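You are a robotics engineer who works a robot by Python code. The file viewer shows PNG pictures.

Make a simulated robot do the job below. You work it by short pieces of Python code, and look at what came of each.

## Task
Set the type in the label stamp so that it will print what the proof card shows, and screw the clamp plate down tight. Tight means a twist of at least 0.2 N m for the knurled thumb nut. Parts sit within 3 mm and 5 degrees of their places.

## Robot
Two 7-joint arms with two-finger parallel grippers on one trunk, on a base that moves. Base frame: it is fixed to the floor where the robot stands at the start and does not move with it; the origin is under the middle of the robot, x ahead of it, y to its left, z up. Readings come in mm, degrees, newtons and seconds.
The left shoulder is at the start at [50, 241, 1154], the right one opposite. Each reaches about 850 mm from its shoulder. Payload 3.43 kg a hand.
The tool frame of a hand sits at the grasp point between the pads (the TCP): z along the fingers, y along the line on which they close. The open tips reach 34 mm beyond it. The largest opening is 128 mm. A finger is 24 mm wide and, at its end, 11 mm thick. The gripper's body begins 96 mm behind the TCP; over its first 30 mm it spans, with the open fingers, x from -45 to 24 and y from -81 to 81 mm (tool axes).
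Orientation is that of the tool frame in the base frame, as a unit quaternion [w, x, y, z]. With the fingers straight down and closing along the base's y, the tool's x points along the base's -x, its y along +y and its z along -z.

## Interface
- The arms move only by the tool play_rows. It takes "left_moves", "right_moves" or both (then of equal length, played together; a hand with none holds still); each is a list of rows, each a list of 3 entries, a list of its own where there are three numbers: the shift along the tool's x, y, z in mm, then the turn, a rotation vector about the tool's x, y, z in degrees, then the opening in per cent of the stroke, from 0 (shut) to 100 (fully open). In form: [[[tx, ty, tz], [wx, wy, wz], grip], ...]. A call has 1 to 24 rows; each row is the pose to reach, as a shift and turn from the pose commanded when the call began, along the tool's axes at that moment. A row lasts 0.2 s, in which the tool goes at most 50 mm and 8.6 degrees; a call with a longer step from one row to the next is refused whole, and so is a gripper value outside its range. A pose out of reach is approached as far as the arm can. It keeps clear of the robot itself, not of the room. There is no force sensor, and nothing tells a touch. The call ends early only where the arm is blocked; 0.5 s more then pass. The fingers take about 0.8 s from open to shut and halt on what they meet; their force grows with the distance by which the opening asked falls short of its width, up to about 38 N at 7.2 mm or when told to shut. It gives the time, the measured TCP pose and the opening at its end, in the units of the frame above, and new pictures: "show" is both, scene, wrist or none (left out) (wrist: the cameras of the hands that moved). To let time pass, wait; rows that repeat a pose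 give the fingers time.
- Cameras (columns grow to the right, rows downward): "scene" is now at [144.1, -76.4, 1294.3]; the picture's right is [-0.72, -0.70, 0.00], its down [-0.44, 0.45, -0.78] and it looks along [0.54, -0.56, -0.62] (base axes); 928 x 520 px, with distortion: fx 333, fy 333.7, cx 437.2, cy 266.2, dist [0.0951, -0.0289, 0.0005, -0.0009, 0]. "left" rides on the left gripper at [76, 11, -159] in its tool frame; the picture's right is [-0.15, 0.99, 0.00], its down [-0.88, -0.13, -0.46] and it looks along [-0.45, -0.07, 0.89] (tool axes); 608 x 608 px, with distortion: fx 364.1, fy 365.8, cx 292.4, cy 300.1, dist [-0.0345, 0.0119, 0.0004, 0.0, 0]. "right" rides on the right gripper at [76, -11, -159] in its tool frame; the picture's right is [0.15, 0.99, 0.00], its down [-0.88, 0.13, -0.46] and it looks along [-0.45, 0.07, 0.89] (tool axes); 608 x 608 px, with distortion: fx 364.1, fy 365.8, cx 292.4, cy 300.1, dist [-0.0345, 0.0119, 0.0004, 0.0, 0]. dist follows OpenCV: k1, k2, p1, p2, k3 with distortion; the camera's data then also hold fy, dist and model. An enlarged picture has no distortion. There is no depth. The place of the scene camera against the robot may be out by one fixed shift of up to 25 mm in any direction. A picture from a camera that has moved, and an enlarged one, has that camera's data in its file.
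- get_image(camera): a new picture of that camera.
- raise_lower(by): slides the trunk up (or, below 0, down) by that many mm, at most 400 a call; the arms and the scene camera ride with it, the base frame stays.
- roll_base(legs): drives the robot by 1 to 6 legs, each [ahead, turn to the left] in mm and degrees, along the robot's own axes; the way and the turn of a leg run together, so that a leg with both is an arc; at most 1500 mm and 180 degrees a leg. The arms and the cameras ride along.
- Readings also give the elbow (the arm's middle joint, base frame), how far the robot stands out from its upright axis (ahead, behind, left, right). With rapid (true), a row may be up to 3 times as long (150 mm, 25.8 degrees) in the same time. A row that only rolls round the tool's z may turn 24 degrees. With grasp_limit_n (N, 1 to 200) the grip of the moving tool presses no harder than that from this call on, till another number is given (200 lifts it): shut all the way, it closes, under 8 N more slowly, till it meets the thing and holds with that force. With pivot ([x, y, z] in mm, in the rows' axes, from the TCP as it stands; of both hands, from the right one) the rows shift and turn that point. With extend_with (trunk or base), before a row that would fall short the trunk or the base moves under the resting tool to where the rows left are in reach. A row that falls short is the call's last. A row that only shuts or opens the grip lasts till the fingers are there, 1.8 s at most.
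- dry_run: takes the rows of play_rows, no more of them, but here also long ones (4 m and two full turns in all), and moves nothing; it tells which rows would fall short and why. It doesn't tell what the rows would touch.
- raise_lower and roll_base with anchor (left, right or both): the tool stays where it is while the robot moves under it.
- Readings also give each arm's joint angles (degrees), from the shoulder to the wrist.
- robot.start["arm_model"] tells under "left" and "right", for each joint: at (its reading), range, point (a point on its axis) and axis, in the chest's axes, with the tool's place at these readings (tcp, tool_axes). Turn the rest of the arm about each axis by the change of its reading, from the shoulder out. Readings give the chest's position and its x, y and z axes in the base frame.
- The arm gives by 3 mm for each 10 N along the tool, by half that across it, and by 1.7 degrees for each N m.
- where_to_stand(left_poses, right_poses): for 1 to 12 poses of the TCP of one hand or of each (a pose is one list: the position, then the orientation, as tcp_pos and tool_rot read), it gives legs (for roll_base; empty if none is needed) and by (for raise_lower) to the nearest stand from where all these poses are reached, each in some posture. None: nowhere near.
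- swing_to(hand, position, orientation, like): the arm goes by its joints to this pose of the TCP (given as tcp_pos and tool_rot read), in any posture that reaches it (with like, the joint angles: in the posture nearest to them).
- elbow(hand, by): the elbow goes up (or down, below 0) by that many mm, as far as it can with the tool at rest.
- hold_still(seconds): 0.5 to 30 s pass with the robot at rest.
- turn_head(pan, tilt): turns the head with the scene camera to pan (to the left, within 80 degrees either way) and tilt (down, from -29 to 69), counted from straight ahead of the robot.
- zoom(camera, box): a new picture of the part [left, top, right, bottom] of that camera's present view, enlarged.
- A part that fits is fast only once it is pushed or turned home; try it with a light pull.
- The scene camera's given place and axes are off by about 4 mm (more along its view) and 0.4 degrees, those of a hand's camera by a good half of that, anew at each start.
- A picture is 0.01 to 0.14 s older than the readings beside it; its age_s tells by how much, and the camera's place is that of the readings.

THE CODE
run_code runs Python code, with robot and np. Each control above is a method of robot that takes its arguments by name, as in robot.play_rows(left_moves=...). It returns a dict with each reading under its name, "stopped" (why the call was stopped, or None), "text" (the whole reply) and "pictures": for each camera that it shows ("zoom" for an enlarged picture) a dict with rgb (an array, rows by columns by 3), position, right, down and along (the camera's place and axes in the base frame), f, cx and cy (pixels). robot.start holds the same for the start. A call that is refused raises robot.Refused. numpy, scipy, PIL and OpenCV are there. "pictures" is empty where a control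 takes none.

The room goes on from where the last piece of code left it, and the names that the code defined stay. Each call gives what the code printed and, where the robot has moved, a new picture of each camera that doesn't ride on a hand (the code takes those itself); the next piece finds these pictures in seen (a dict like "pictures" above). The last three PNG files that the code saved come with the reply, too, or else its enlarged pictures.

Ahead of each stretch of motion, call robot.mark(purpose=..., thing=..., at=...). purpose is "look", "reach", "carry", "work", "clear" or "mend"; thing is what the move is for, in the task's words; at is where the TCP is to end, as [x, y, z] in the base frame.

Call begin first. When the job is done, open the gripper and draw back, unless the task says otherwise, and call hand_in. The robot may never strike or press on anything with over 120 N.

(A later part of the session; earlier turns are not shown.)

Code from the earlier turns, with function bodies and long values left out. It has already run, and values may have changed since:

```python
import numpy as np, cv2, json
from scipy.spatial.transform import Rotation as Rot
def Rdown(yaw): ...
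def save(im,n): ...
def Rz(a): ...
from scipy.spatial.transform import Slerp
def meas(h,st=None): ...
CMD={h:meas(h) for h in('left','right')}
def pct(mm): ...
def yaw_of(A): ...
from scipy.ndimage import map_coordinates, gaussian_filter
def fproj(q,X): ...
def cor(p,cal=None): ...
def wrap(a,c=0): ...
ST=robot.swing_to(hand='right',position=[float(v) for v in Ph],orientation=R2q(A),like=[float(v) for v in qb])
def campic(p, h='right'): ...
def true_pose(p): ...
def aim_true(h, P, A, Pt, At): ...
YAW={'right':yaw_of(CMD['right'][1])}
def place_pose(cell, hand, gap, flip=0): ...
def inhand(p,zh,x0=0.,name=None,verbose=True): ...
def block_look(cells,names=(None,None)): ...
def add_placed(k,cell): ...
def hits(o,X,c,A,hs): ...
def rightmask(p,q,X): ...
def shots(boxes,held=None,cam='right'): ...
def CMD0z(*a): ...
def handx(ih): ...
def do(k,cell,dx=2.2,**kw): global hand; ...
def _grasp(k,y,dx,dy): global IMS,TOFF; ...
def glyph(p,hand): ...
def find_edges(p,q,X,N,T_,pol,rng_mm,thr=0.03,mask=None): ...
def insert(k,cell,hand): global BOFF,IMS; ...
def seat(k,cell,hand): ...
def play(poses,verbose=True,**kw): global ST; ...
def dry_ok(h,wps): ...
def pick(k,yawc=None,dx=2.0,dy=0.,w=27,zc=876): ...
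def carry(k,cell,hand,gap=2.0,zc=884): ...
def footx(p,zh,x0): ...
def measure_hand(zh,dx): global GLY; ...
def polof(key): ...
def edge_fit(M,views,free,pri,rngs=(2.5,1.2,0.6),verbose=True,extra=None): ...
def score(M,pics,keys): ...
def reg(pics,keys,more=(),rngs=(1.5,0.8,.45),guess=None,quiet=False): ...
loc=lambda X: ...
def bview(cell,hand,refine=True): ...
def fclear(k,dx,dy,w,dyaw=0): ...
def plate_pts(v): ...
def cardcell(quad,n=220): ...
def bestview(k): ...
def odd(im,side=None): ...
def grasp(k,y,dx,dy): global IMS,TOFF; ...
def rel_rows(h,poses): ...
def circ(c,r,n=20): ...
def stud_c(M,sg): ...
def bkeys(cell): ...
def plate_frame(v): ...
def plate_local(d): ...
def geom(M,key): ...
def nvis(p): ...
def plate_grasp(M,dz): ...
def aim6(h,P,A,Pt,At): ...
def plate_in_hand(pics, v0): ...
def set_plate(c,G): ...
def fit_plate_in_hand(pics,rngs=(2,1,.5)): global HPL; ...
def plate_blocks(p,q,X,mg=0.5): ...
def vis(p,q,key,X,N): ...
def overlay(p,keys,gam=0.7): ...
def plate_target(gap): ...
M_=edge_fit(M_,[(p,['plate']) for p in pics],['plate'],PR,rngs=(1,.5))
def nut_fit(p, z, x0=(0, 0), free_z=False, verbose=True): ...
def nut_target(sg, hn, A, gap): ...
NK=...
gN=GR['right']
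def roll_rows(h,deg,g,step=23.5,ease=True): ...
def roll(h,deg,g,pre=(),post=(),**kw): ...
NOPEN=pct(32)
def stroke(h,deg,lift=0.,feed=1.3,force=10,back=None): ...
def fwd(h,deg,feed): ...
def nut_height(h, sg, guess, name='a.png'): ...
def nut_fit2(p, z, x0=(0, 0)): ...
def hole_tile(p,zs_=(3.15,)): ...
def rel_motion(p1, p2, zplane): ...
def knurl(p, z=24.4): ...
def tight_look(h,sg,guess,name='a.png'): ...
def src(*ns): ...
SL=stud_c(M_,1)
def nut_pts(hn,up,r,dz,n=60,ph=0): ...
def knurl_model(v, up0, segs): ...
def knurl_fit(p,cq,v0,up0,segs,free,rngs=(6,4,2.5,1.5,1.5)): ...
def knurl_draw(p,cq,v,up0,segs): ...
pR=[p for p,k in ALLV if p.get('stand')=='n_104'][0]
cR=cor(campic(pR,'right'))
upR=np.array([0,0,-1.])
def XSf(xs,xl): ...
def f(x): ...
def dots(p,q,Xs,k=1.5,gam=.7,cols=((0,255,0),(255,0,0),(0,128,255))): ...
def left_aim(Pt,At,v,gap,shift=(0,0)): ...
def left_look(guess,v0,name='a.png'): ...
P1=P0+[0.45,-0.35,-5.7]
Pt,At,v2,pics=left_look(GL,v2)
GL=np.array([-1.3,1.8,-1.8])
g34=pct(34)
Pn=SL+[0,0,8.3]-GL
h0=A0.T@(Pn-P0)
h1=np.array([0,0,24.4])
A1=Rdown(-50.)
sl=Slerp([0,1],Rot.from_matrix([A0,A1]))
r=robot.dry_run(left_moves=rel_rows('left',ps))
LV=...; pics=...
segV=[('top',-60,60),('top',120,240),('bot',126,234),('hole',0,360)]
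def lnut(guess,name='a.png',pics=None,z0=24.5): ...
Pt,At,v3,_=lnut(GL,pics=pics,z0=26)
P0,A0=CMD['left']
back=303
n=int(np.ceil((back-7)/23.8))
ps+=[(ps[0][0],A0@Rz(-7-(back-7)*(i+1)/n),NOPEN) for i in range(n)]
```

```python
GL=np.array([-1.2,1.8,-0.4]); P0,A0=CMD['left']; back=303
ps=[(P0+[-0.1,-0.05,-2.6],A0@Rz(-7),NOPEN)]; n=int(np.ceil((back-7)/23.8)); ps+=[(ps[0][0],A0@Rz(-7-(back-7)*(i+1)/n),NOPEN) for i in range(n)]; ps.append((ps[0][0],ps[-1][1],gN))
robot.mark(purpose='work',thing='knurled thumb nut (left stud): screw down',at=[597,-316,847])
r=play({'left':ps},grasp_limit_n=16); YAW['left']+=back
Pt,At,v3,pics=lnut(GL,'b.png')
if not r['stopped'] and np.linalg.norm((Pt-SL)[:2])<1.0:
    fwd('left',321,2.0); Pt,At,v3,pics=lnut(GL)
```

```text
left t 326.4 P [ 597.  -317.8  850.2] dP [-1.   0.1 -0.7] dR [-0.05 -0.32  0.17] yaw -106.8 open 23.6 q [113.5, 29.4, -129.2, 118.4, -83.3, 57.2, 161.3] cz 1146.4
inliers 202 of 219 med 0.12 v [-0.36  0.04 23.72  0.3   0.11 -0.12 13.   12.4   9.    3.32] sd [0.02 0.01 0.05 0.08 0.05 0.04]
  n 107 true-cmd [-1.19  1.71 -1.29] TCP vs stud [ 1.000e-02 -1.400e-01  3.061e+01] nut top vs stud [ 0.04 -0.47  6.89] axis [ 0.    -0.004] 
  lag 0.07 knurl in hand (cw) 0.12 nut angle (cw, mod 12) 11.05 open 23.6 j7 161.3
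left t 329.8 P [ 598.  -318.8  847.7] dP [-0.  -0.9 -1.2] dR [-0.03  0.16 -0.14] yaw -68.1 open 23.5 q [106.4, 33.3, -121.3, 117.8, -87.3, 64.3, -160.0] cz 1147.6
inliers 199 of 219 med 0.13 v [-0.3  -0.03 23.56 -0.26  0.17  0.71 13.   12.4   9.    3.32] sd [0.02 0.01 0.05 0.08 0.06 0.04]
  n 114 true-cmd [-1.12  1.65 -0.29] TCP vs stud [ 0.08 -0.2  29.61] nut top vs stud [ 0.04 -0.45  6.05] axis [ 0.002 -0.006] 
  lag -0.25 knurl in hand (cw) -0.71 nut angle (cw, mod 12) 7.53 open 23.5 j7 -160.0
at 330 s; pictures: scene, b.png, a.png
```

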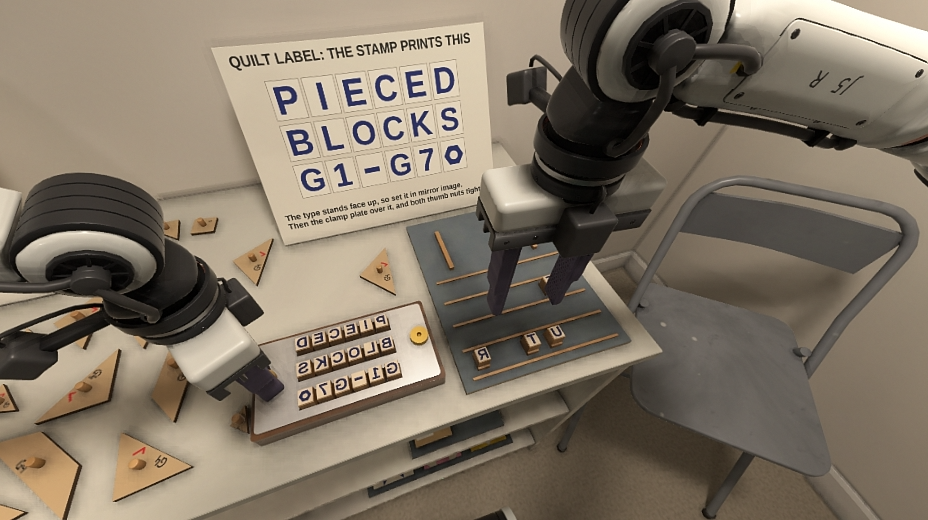

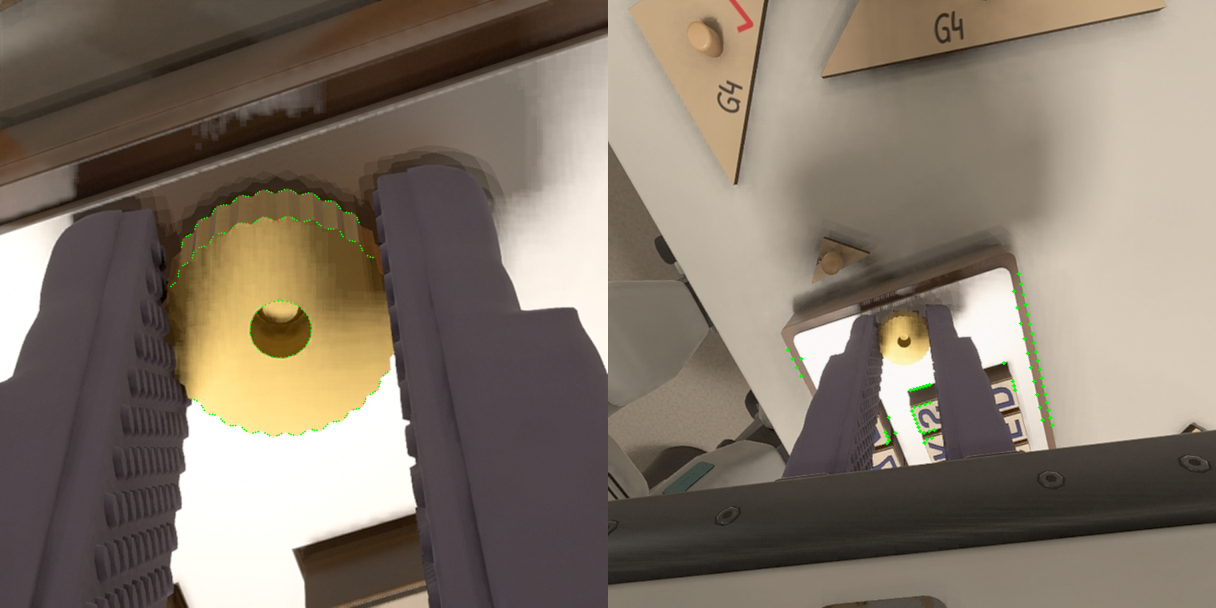

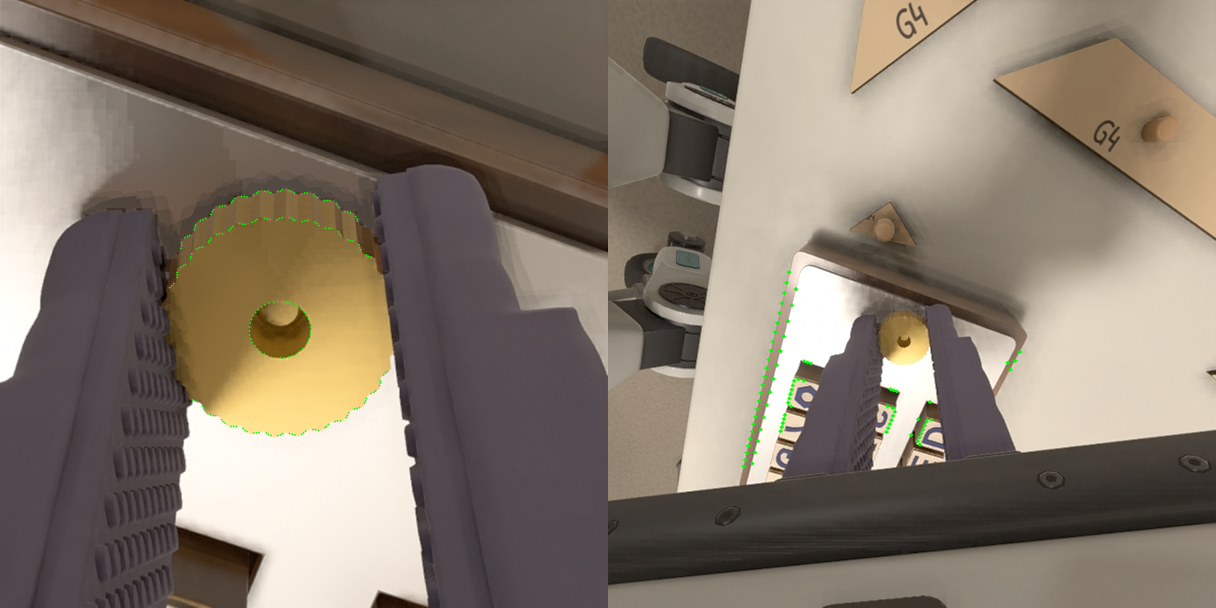

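```python
GL=np.array([-1.15,1.7,-0.9])
for lift in (2.0,0.,0.):
    ok=stroke('left',321,lift=lift,feed=0.95,force=10)
    ph0=-v3[5]; Pt,At,v3,pics=lnut(GL)
    slip=((-v3[5]-ph0-321)+6)%12-6; top=(Pt+At@v3[:3]-SL)[2]; print('  slip %.1f top %.2f'%(slip,top))
    if not ok or abs(slip)>2.2 or top<3.5: break
```

```text
regripped, opening 24.4 j7 160.7
left t 338.7 P [ 597.6 -317.6  849.2] dP [-0.4  0.3 -0.8] dR [-0.25  0.03 -0.24] yaw -68.2 open 23.9 q [106.7, 33.5, -121.2, 118.2, -87.4, 64.3, -159.9] cz 1147.3
inliers 198 of 219 med 0.12 v [-2.000e-01 -2.000e-02  2.477e+01 -3.000e-02  2.300e-01 -1.100e+00
  1.300e+01  1.240e+01  9.000e+00  3.320e+00] sd [0.02 0.01 0.05 0.08 0.05 0.04]
  n 113 true-cmd [-1.32  1.67 -1.08] TCP vs stud [-0.12 -0.18 29.87] nut top vs stud [-0.05 -0.42  5.1 ] axis [ 0.001 -0.002] 
  lag -0.28 knurl in hand (cw) 1.10 nut angle (cw, mod 12) 9.38 open 23.9 j7 -159.9
  slip 4.8 top 5.10
at 339 s; pictures: scene, a.png
```

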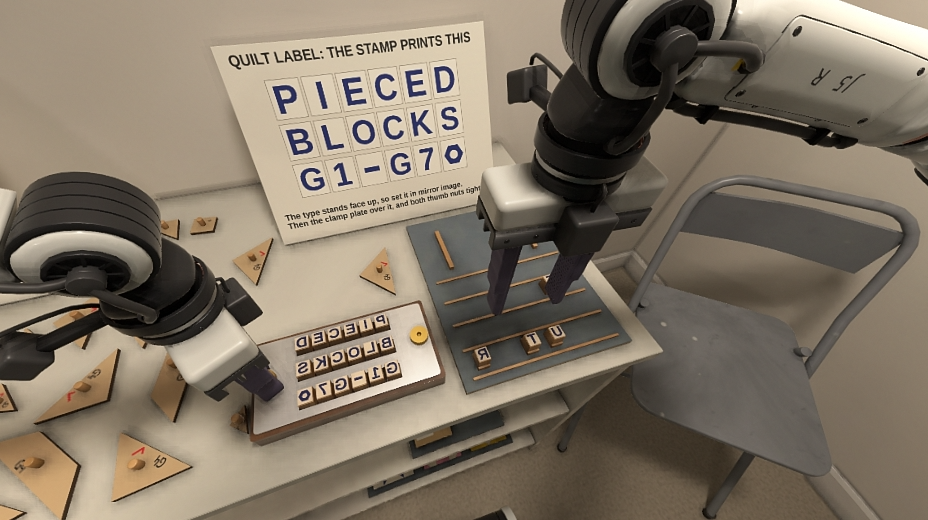

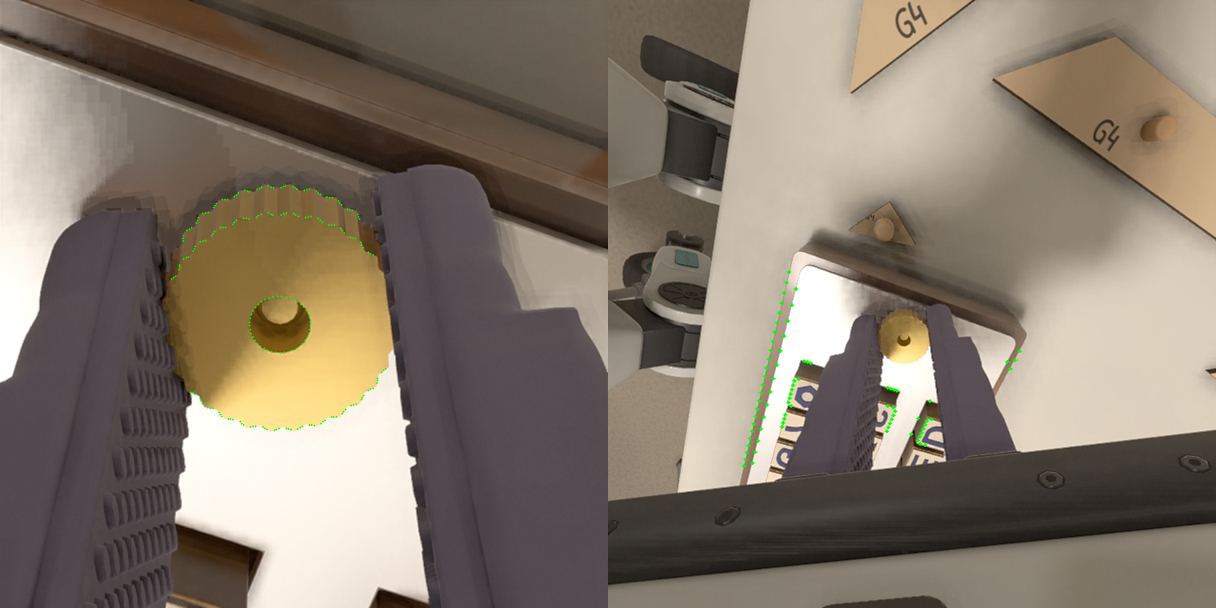

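```python
for lift in (0.,0.2):
    ok=stroke('left',321,lift=lift,feed=0.95,force=10)
    ph0=-v3[5]; Pt,At,v3,pics=lnut(GL)
    slip=((-v3[5]-ph0-321)+6)%12-6; top0=top; top=(Pt+At@v3[:3]-SL)[2]; print('  slip %.1f top %.2f'%(slip,top))
    if not ok or top0-top<0.55 or top<3.6: break
```

```text
regripped, opening 24.5 j7 160.6
left t 347.1 P [ 599.1 -318.1  847.9] dP [ 1.1 -0.2 -1.1] dR [ 0.   -0.   -0.08] yaw -68.1 open 23.7 q [106.3, 33.2, -121.3, 118.0, -87.8, 64.3, -159.5] cz 1148.3
inliers 197 of 219 med 0.12 v [-1.400e-01  1.000e-02  2.451e+01  8.000e-02  5.000e-02 -4.200e+00
  1.300e+01  1.240e+01  9.000e+00  3.320e+00] sd [0.02 0.01 0.05 0.08 0.06 0.04]
  n 122 true-cmd [-1.26  1.55 -1.13] TCP vs stud [-0.06 -0.3  28.87] nut top vs stud [ 0.01 -0.37  4.36] axis [ 0.001 -0.003] 
  lag -0.12 knurl in hand (cw) 4.20 nut angle (cw, mod 12) 0.32 open 23.7 j7 -159.5
  slip -5.9 top 4.36
  regripped, opening 24.4 j7 161.3
left t 355.4 P [ 596.8 -317.1  847.2] dP [-1.2  0.8 -1.1] dR [0.16 0.03 0.17] yaw -67.8 open 23.5 q [106.8, 32.9, -122.0, 117.9, -87.4, 63.7, -159.5] cz 1148.1
inliers 205 of 219 med 0.12 v [-3.700e-01 -2.000e-02  2.462e+01 -1.600e-01 -1.000e-02  4.910e+00
  1.300e+01  1.240e+01  9.000e+00  3.320e+00] sd [0.02 0.01 0.05 0.08 0.06 0.04]
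  n 113 true-cmd [-1.2   1.69 -1.25] TCP vs stud [-0.   -0.16 28.  ] nut top vs stud [ 0.06 -0.46  3.37] axis [-0.    -0.003] 
  lag 0.02 knurl in hand (cw) -4.91 nut angle (cw, mod 12) 3.07 open 23.5 j7 -159.5
  slip 5.9 top 3.37
at 355 s; pictures: scene, a.png
```

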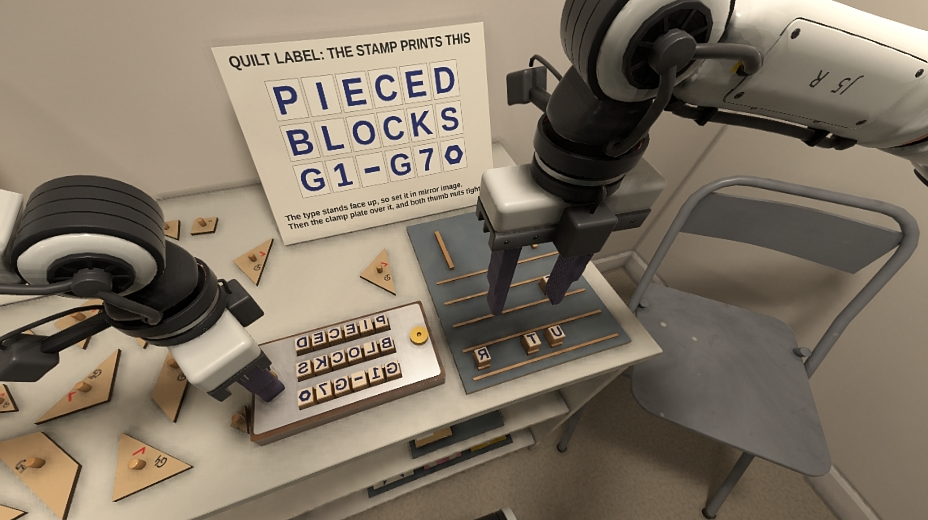

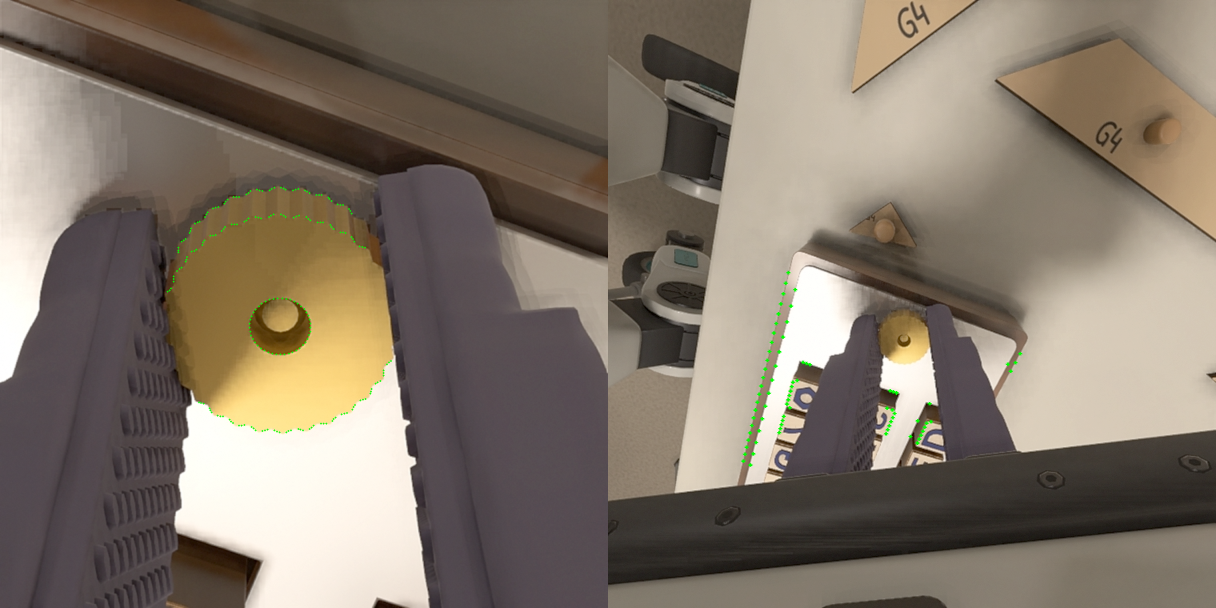

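```python
def stud_depth(p,h,v):
    cq=cor(campic(p,h)); upn=knurl_model(v,upR,segV)[2]; L=gaussian_filter(np.log(p['rgb'].astype(float).sum(2)+20),0.8)
    a=np.radians(np.arange(75,286,7.5))+np.pi; N=np.c_[np.cos(a),np.sin(a),0*a]*[-1,1,1]; best=[]
    for d in np.arange(2.4,5,.02):
        for r_ in np.arange(1.7,2.2,.025):
            c=v[:3]-d*upn; i=map_coordinates(L,fproj(cq,c+(r_-.07)*N).T[::-1],order=1); o=map_coordinates(L,fproj(cq,c+(r_+.07)*N).T[::-1],order=1); best.append((np.abs(i-o).mean(),d,r_))
    s_,d,r_=max(best); u=fproj(cq,v[:3])[0]; x0,y0=int(u[0])-45,int(u[1])-45; im=cv2.resize(p['rgb'][y0:y0+90,x0:x0+90],None,fx=6,fy=6,interpolation=cv2.INTER_CUBIC).astype(float); im=(255*((im-im.min())/(im.max()-im.min()))**.7).astype(np.uint8)
    for w in fproj(cq,v[:3]-d*upn+r_*N): cv2.circle(im,(int((w[0]-x0+.5)*6),int((w[1]-y0+.5)*6)),1,(0,255,0),-1)
    print(h,'depth %.2f r %.2f s %.2f'%(d,r_,s_)); return im
vR=knurl_fit(pR,cR,np.r_[-0.2,0.1,25.3,0,0,0,13,12.4,9,3.32],upR,segV,[0,1,2,3,4,5])
save(np.hstack([stud_depth(pR,'right',vR),stud_depth(pics[0],'left',v3)]),'a.png')
```

```text
inliers 215 of 219 med 0.12 v [-0.15  0.18 25.14 -0.13  0.35  2.85 13.   12.4   9.    3.32] sd [0.02 0.01 0.05 0.06 0.05 0.04]
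right depth 2.82 r 2.00 s 0.44
left depth 3.24 r 2.00 s 0.52
at 355 s; pictures: a.png
```

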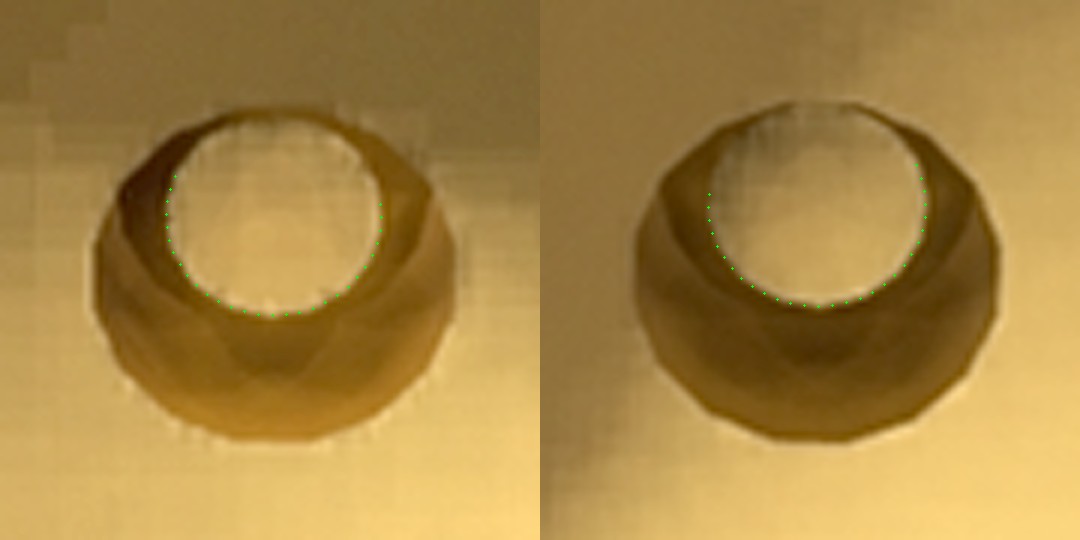

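```python
ok=stroke('left',135,lift=0.7,feed=0.45,force=10,back=270)
ph0=-v3[5]; Pt,At,v3,pics=lnut(GL); print('slip',((-v3[5]-ph0-270)+6)%12-6); save(stud_depth(pics[0],'left',v3),'b.png')
```

```text
regripped, opening 23.4 j7 110.5
left t 362.3 P [ 596.9 -318.   848.3] dP [-1.1 -0.1 -0.2] dR [-0.19 -0.13 -0.26] yaw 66.7 open 23.4 q [108.4, 32.0, -124.3, 118.0, -86.8, 61.5, -24.7] cz 1149.8
inliers 206 of 219 med 0.13 v [ 0.17  0.03 24.99 -0.16 -0.19 -0.97 13.   12.4   9.    3.32] sd [0.02 0.01 0.05 0.07 0.05 0.04]
  n 413 true-cmd [-1.34  1.87 -0.75] TCP vs stud [-1.400e-01  2.000e-02  2.875e+01] nut top vs stud [-0.2  -0.15  3.76] axis [ 0.    -0.003] 
  lag -0.24 knurl in hand (cw) 0.97 nut angle (cw, mod 12) 6.21 open 23.4 j7 -24.7
slip -0.12123967756076581
left depth 3.00 r 2.00 s 0.35
at 362 s; pictures: scene, a.png, b.png
```

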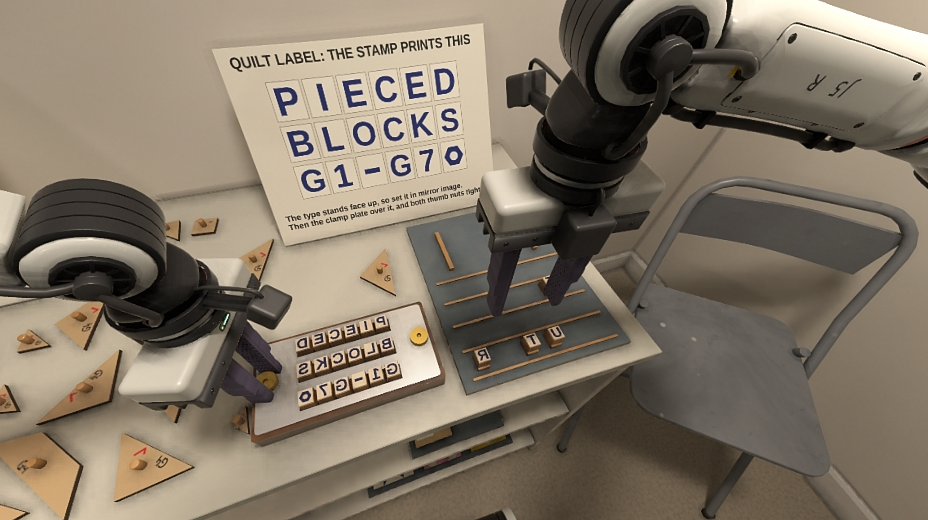

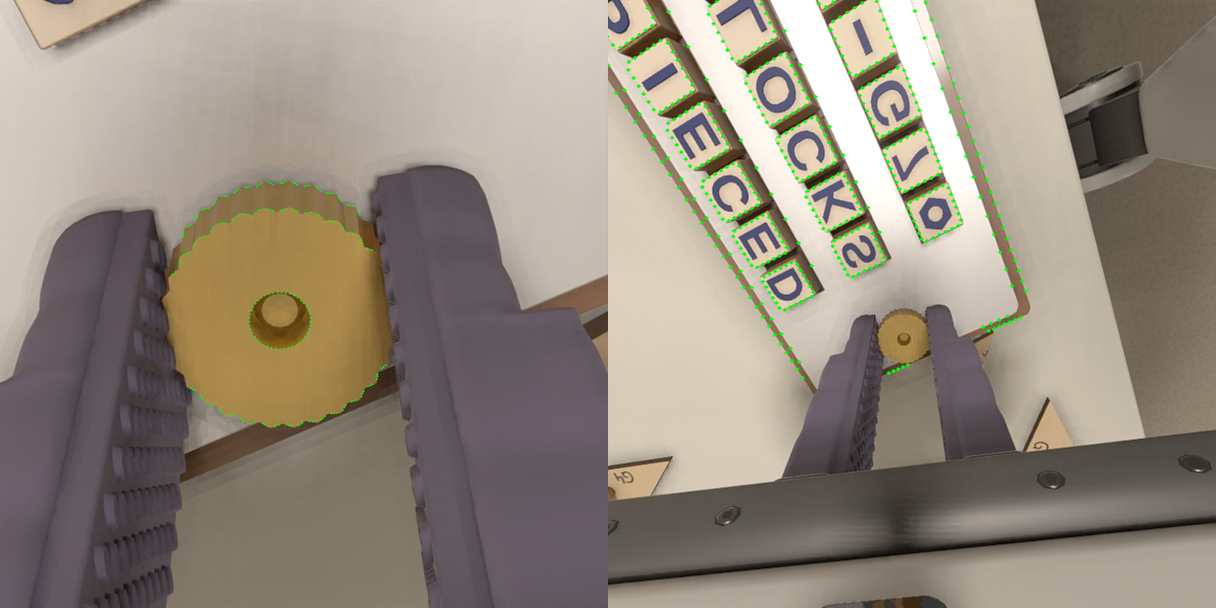

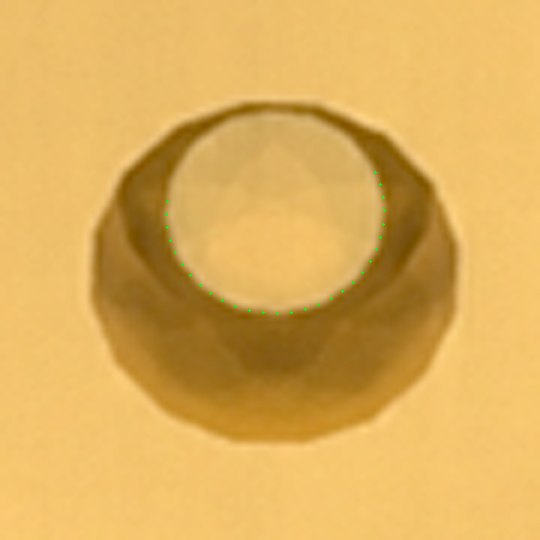

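```python
lag0=-0.2
for i in range(5):
    d=20 if i<2 else 15
    r=roll('left',d,gN,grasp_limit_n=28)
    ph0=-v3[5]; Pt,At,v3,pics=lnut(GL); lag=wrap(yaw_of(At)-yaw_of(CMD['left'][1])); sl_=((-v3[5]-ph0)+6)%12-6
    print('  step',d,'slip %.2f'%sl_,'lag over free %.2f'%(lag-lag0),'read lag %.2f'%wrap(yaw_of(meas('left')[1])-yaw_of(CMD['left'][1])))
    if r['stopped'] or abs(sl_)>0.8 or lag-lag0>0.35 or ST['left_opening']>24.2: break
```

```text
inliers 198 of 219 med 0.12 v [ 0.18  0.03 24.98 -0.35 -0.18 -0.97 13.   12.4   9.    3.32] sd [0.02 0.01 0.06 0.08 0.06 0.04]
  n 428 true-cmd [-1.14  1.84 -0.88] TCP vs stud [ 6.000e-02 -1.000e-02  2.862e+01] nut top vs stud [-0.12 -0.15  3.64] axis [ 0.004 -0.006] 
  lag 0.00 knurl in hand (cw) 0.97 nut angle (cw, mod 12) 1.97 open 23.1 j7 -44.5
  step 20 slip -0.00 lag over free 0.20 read lag -0.08
inliers 198 of 219 med 0.13 v [ 1.100e-01  1.000e-02  2.515e+01 -1.100e-01 -3.500e-01 -9.900e-01
  1.300e+01  1.240e+01  9.000e+00  3.320e+00] sd [0.02 0.01 0.06 0.08 0.05 0.04]
  n 427 true-cmd [-1.01  1.76 -0.92] TCP vs stud [ 0.19 -0.09 28.58] nut top vs stud [ 0.05 -0.13  3.43] axis [-0.003 -0.004] 
  lag 0.07 knurl in hand (cw) 0.99 nut angle (cw, mod 12) 9.92 open 23.1 j7 -64.6
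  step 20 slip 0.02 lag over free 0.27 read lag -0.04
inliers 208 of 219 med 0.12 v [ 1.300e-01  2.000e-02  2.509e+01 -1.400e-01 -3.000e-01 -1.000e+00
  1.300e+01  1.240e+01  9.000e+00  3.320e+00] sd [0.02 0.01 0.05 0.07 0.05 0.04]
  n 377 true-cmd [-0.96  1.78 -0.95] TCP vs stud [ 0.24 -0.07 28.55] nut top vs stud [ 0.09 -0.12  3.46] axis [-0.004 -0.002] 
  lag 0.47 knurl in hand (cw) 1.00 nut angle (cw, mod 12) 0.53 open 23.1 j7 -79.3
  step 15 slip 0.00 lag over free 0.67 read lag 0.29
at 364 s; pictures: scene, a.png
```

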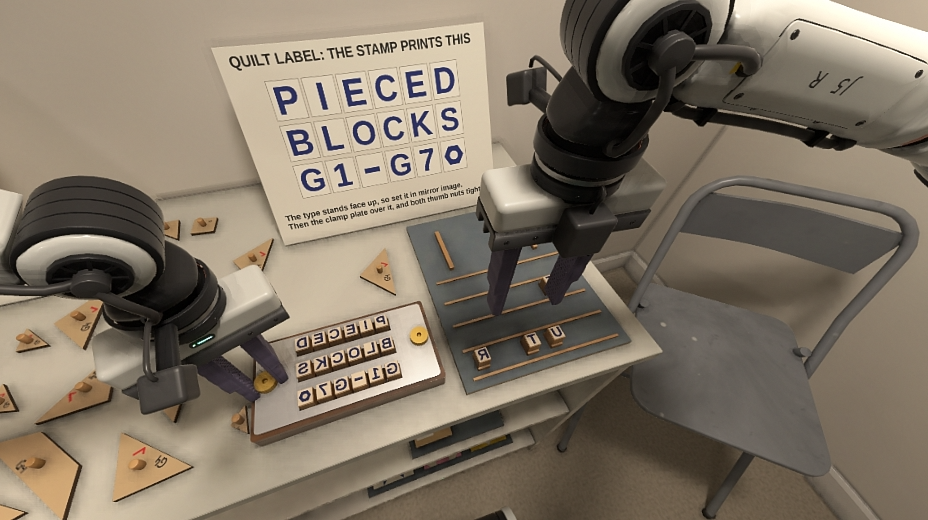

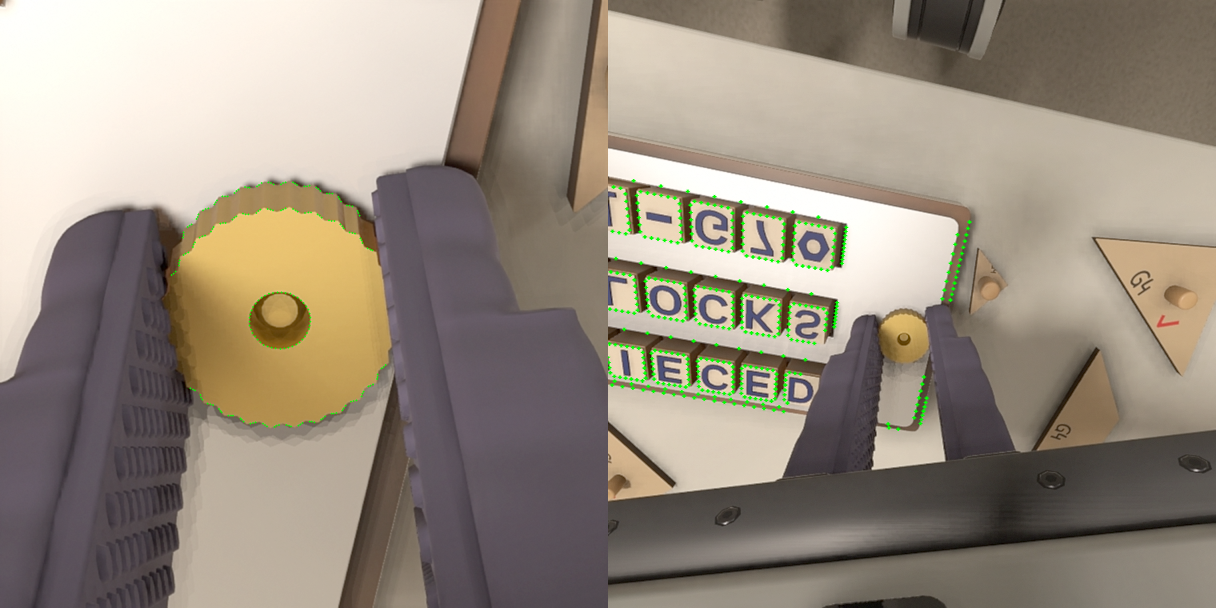

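```python
r=roll('left',10,gN)
ph0=-v3[5]; Pt,At,v3,pics=lnut(GL); lag=wrap(yaw_of(At)-yaw_of(CMD['left'][1])); sl_=((-v3[5]-ph0)+6)%12-6
print('slip %.2f'%sl_,'lag %.2f'%lag,'read lag %.2f'%wrap(yaw_of(meas('left')[1])-yaw_of(CMD['left'][1])),'reg off',M_[pics[0]['stand']].round(2)); save(stud_depth(pics[0],'left',v3),'b.png')
```

```text
inliers 206 of 219 med 0.12 v [ 1.600e-01  2.000e-02  2.503e+01 -1.700e-01 -2.400e-01 -9.900e-01
  1.300e+01  1.240e+01  9.000e+00  3.320e+00] sd [0.02 0.01 0.06 0.07 0.05 0.04]
  n 363 true-cmd [-0.89  1.78 -0.92] TCP vs stud [ 0.31 -0.07 28.58] nut top vs stud [ 0.07 -0.08  3.55] axis [-0.001 -0.002] 
  lag 0.25 knurl in hand (cw) 0.99 nut angle (cw, mod 12) 10.74 open 23.1 j7 -89.5
slip -0.01 lag 0.25 read lag 0.18 reg off [-0.05  1.49  1.12  0.09  0.03  0.1 ]
left depth 2.94 r 2.00 s 0.37
at 365 s; pictures: scene, a.png, b.png
```

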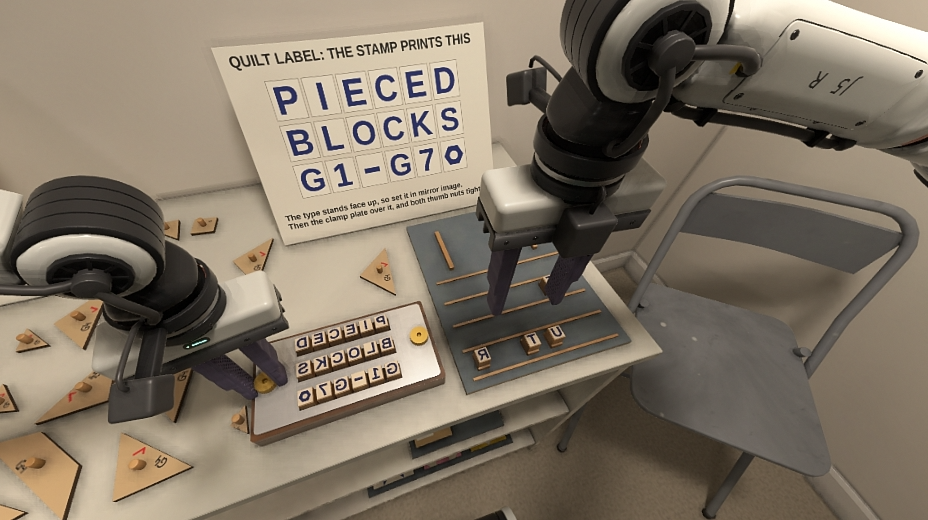

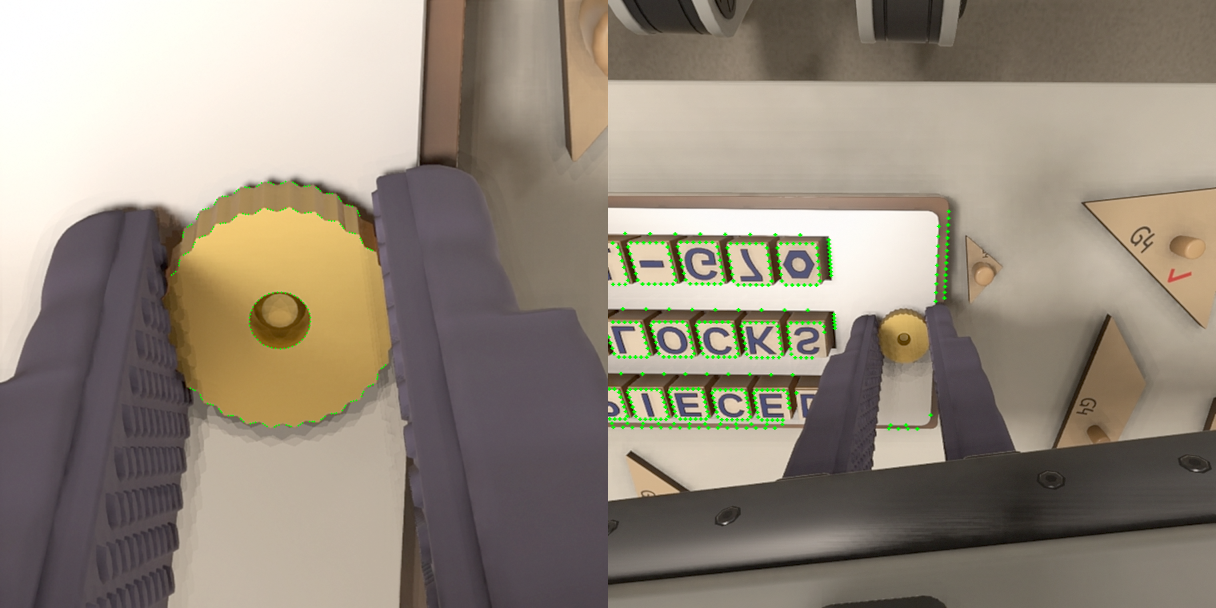

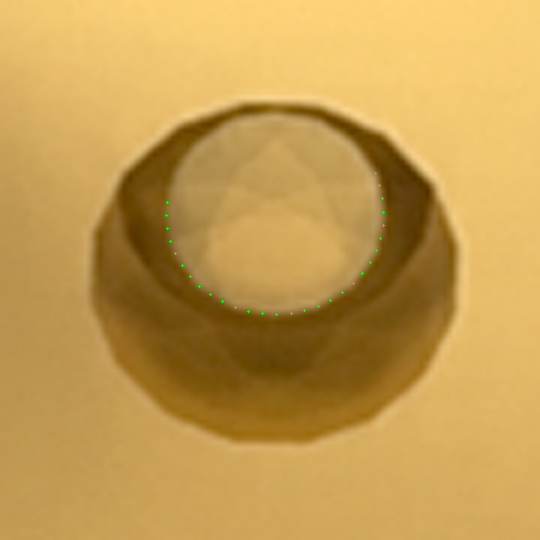

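```python
for i in range(5):
    r=roll('left',14,gN,grasp_limit_n=24)
    ph0=-v3[5]; Pt,At,v3,pics=lnut(GL); lag=wrap(yaw_of(At)-yaw_of(CMD['left'][1])); sl_=((-v3[5]-ph0)+6)%12-6; off=M_[pics[0]['stand']]
    print('  slip %.2f'%sl_,'lag %.2f'%lag,'read lag %.2f'%wrap(yaw_of(meas('left')[1])-yaw_of(CMD['left'][1])),'reg off',off.round(2)); save(stud_depth(pics[0],'left',v3),'b.png')
    if r['stopped'] or abs(sl_)>0.6 or ST['left_opening']>23.8 or abs(off[5])>0.5 or lag>1.2: break
```

```text
inliers 209 of 219 med 0.13 v [ 1.700e-01  2.000e-02  2.502e+01 -1.500e-01 -2.200e-01 -9.800e-01
  1.300e+01  1.240e+01  9.000e+00  3.320e+00] sd [0.02 0.01 0.06 0.07 0.05 0.04]
  n 321 true-cmd [-0.82  1.67 -1.11] TCP vs stud [ 0.38 -0.18 28.39] nut top vs stud [ 0.14 -0.15  3.38] axis [-0.001 -0.001] 
  lag 0.12 knurl in hand (cw) 0.98 nut angle (cw, mod 12) 0.86 open 23.1 j7 -103.6
  slip -0.01 lag 0.12 read lag 0.07 reg off [0.02 2.22 2.21 0.02 0.05 0.15]
left depth 2.90 r 1.97 s 0.23
inliers 212 of 219 med 0.11 v [ 1.70e-01  2.00e-02  2.50e+01 -1.00e-01 -1.60e-01 -9.80e-01  1.30e+01
  1.24e+01  9.00e+00  3.32e+00] sd [0.02 0.01 0.05 0.07 0.05 0.04]
  n 227 true-cmd [-0.46  1.33 -1.67] TCP vs stud [ 0.74 -0.52 27.83] nut top vs stud [ 0.48 -0.47  2.83] axis [0.002 0.001] 
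  lag 0.15 knurl in hand (cw) 0.98 nut angle (cw, mod 12) 2.84 open 23.1 j7 -117.5
  slip 0.01 lag 0.15 read lag 0.23 reg off [-0.66  0.4   0.4  -0.07  0.12  0.14]
left depth 2.80 r 1.95 s 0.24
inliers 218 of 219 med 0.12 v [ 0.05 -0.   25.3  -0.14  0.26 -0.46 13.   12.4   9.    3.32] sd [0.02 0.01 0.05 0.07 0.05 0.04]
  n 251 true-cmd [-0.98  1.71 -1.01] TCP vs stud [ 0.22 -0.14 28.49] nut top vs stud [ 0.17 -0.18  3.2 ] axis [ 0.003 -0.002] 
  lag 0.31 knurl in hand (cw) 0.46 nut angle (cw, mod 12) 4.15 open 23.2 j7 -131.1
  slip -0.53 lag 0.31 read lag 0.27 reg off [-1.07  1.73  0.01  0.09  0.17  0.13]
left depth 2.72 r 1.95 s 0.24
inliers 212 of 219 med 0.12 v [ 7.000e-02 -1.000e-02  2.532e+01 -1.400e-01  2.400e-01 -2.800e-01
  1.300e+01  1.240e+01  9.000e+00  3.320e+00] sd [0.02 0.01 0.05 0.07 0.05 0.04]
  n 217 true-cmd [-1.05  1.59 -1.13] TCP vs stud [ 0.15 -0.26 28.37] nut top vs stud [ 0.09 -0.27  3.06] axis [ 0.001 -0.002] 
  lag 0.60 knurl in hand (cw) 0.28 nut angle (cw, mod 12) 5.68 open 23.2 j7 -144.9
  slip -0.18 lag 0.60 read lag 0.36 reg off [-0.03  2.5   0.55  0.09  0.12  0.17]
left depth 2.44 r 1.85 s 0.21
inliers 204 of 219 med 0.13 v [ 4.000e-02  1.000e-02  2.532e+01 -8.000e-02  2.700e-01  6.100e-01
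  1.300e+01  1.240e+01  9.000e+00  3.320e+00] sd [0.02 0.01 0.05 0.08 0.06 0.04]
  n 115 true-cmd [-1.26  1.41 -1.38] TCP vs stud [-0.06 -0.44 28.12] nut top vs stud [-0.04 -0.44  2.8 ] axis [-0.001 -0.003] 
  lag 0.40 knurl in hand (cw) -0.61 nut angle (cw, mod 12) 6.99 open 23.2 j7 -159.0
  slip -0.88 lag 0.40 read lag 0.43 reg off [-0.59  1.46  1.7   0.05  0.04  0.  ]
left depth 2.78 r 2.02 s 0.51
at 368 s; pictures: scene, a.png, b.png
```

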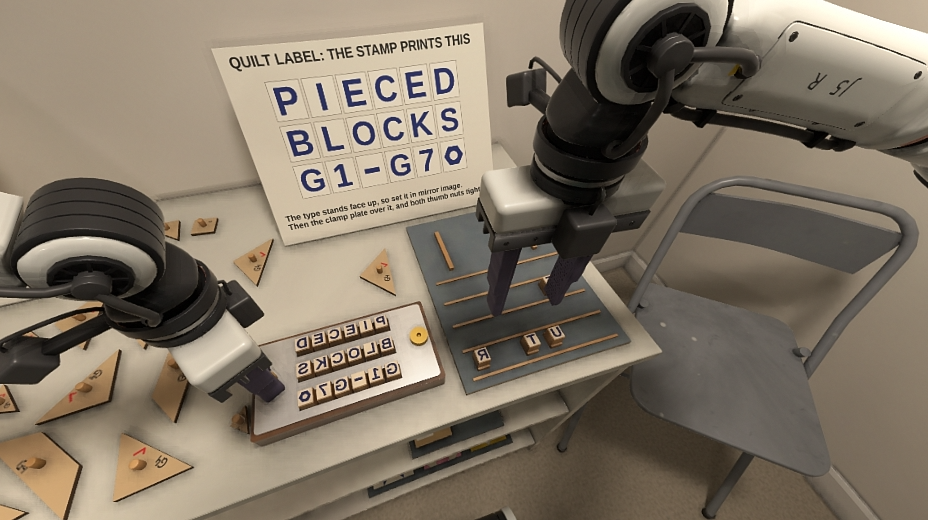

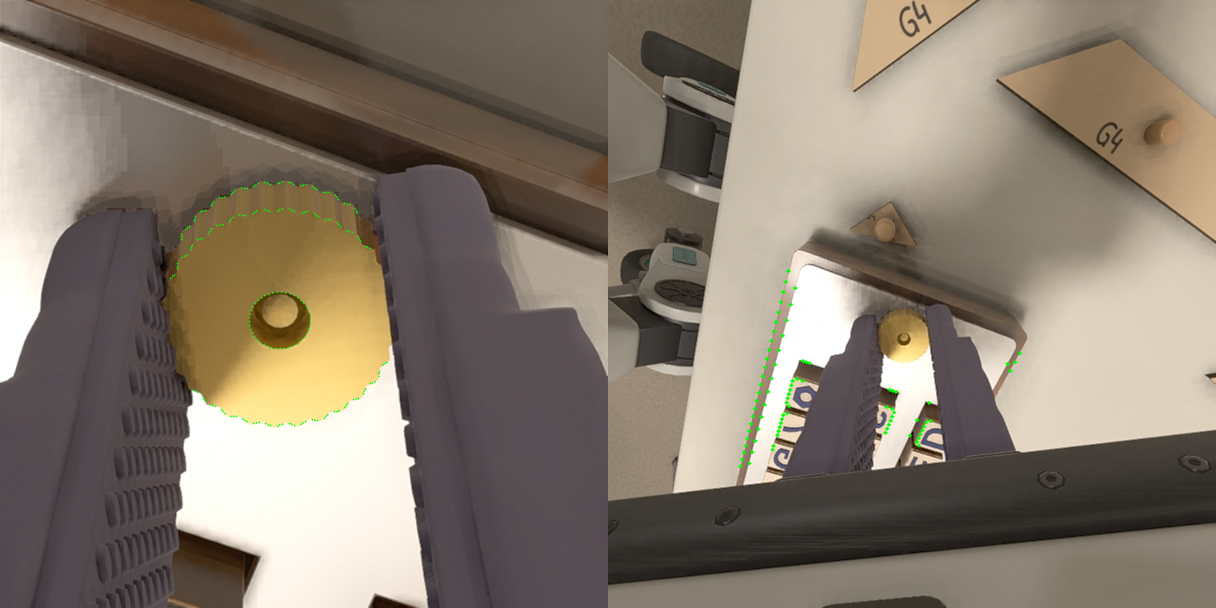

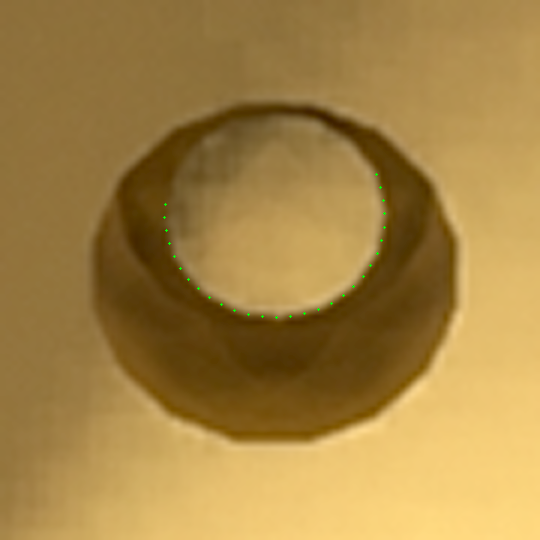

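```python
def lag_look(name='a.png'):
    global Pt,At,v3,pics
    ph0=-v3[5]; Pt,At,v3,pics=lnut(GL,name); lag=wrap(yaw_of(At)-yaw_of(CMD['left'][1])); sl_=((-v3[5]-ph0)+6)%12-6; off=M_[pics[0]['stand']]
    print('  slip %.2f'%sl_,'lag %.2f'%lag,'read lag %.2f'%wrap(yaw_of(meas('left')[1])-yaw_of(CMD['left'][1])),'reg off',off.round(2),'q',ST['left_joint angles']); return sl_,lag,off
_=lag_look()
P0,A0=CMD['left']; play({'left':[(P0,A0,NOPEN)]},verbose=False); _=lag_look()
back=133.5; n=6
play({'left':[(P0,A0@Rz(-back*(i+1)/n),NOPEN) for i in range(n)]+[(P0,A0@Rz(-back),gN)]},verbose=False,grasp_limit_n=24); YAW['left']+=back
_=lag_look('b.png')
```

```text
inliers 207 of 219 med 0.13 v [ 4.000e-02  1.000e-02  2.533e+01 -3.000e-02  3.100e-01  5.800e-01
  1.300e+01  1.240e+01  9.000e+00  3.320e+00] sd [0.02 0.01 0.05 0.08 0.06 0.04]
  n 116 true-cmd [-1.27  1.41 -1.38] TCP vs stud [-0.07 -0.44 28.12] nut top vs stud [-0.04 -0.44  2.8 ] axis [ 0.    -0.004] 
  lag 0.40 knurl in hand (cw) -0.58 nut angle (cw, mod 12) 7.02 open 23.2 j7 -159.0
  slip 0.03 lag 0.40 read lag 0.43 reg off [-0.59  1.46  1.71  0.05  0.04  0.  ] q [106.3, 33.3, -121.6, 118.1, -88.0, 63.8, -159.0]
inliers 211 of 219 med 0.12 v [-0.18 -0.13 25.28  0.04  0.19  0.82 13.   12.4   9.    3.32] sd [0.02 0.01 0.05 0.07 0.05 0.04]
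  n 134 true-cmd [-1.13  1.76 -1.19] TCP vs stud [ 0.07 -0.09 28.31] nut top vs stud [-0.   -0.33  3.03] axis [ 0.003 -0.002] 
  lag -0.27 knurl in hand (cw) -0.82 nut angle (cw, mod 12) 7.45 open 32.3 j7 -159.6
  slip -0.24 lag -0.27 read lag -0.14 reg off [-0.49  0.65 -0.19  0.05  0.04  0.  ] q [106.3, 33.3, -121.6, 118.1, -88.0, 63.8, -159.6]
inliers 207 of 219 med 0.12 v [ 7.600e-01  5.000e-02  2.485e+01 -1.000e-02 -3.000e-02 -9.800e-01
  1.300e+01  1.240e+01  9.000e+00  3.320e+00] sd [0.02 0.01 0.06 0.07 0.05 0.04]
  n 408 true-cmd [-1.    2.33 -1.02] TCP vs stud [ 0.2   0.48 28.48] nut top vs stud [-0.21 -0.16  3.63] axis [ 0.002 -0.002] 
  lag 0.19 knurl in hand (cw) 0.98 nut angle (cw, mod 12) 7.29 open 23.9 j7 -26.2
  slip 1.80 lag 0.19 read lag 0.16 reg off [ 0.67  1.74  1.99  0.   -0.04  0.15] q [108.9, 31.9, -124.3, 117.9, -86.0, 61.7, -26.2]
at 371 s; pictures: scene, a.png, b.png
```

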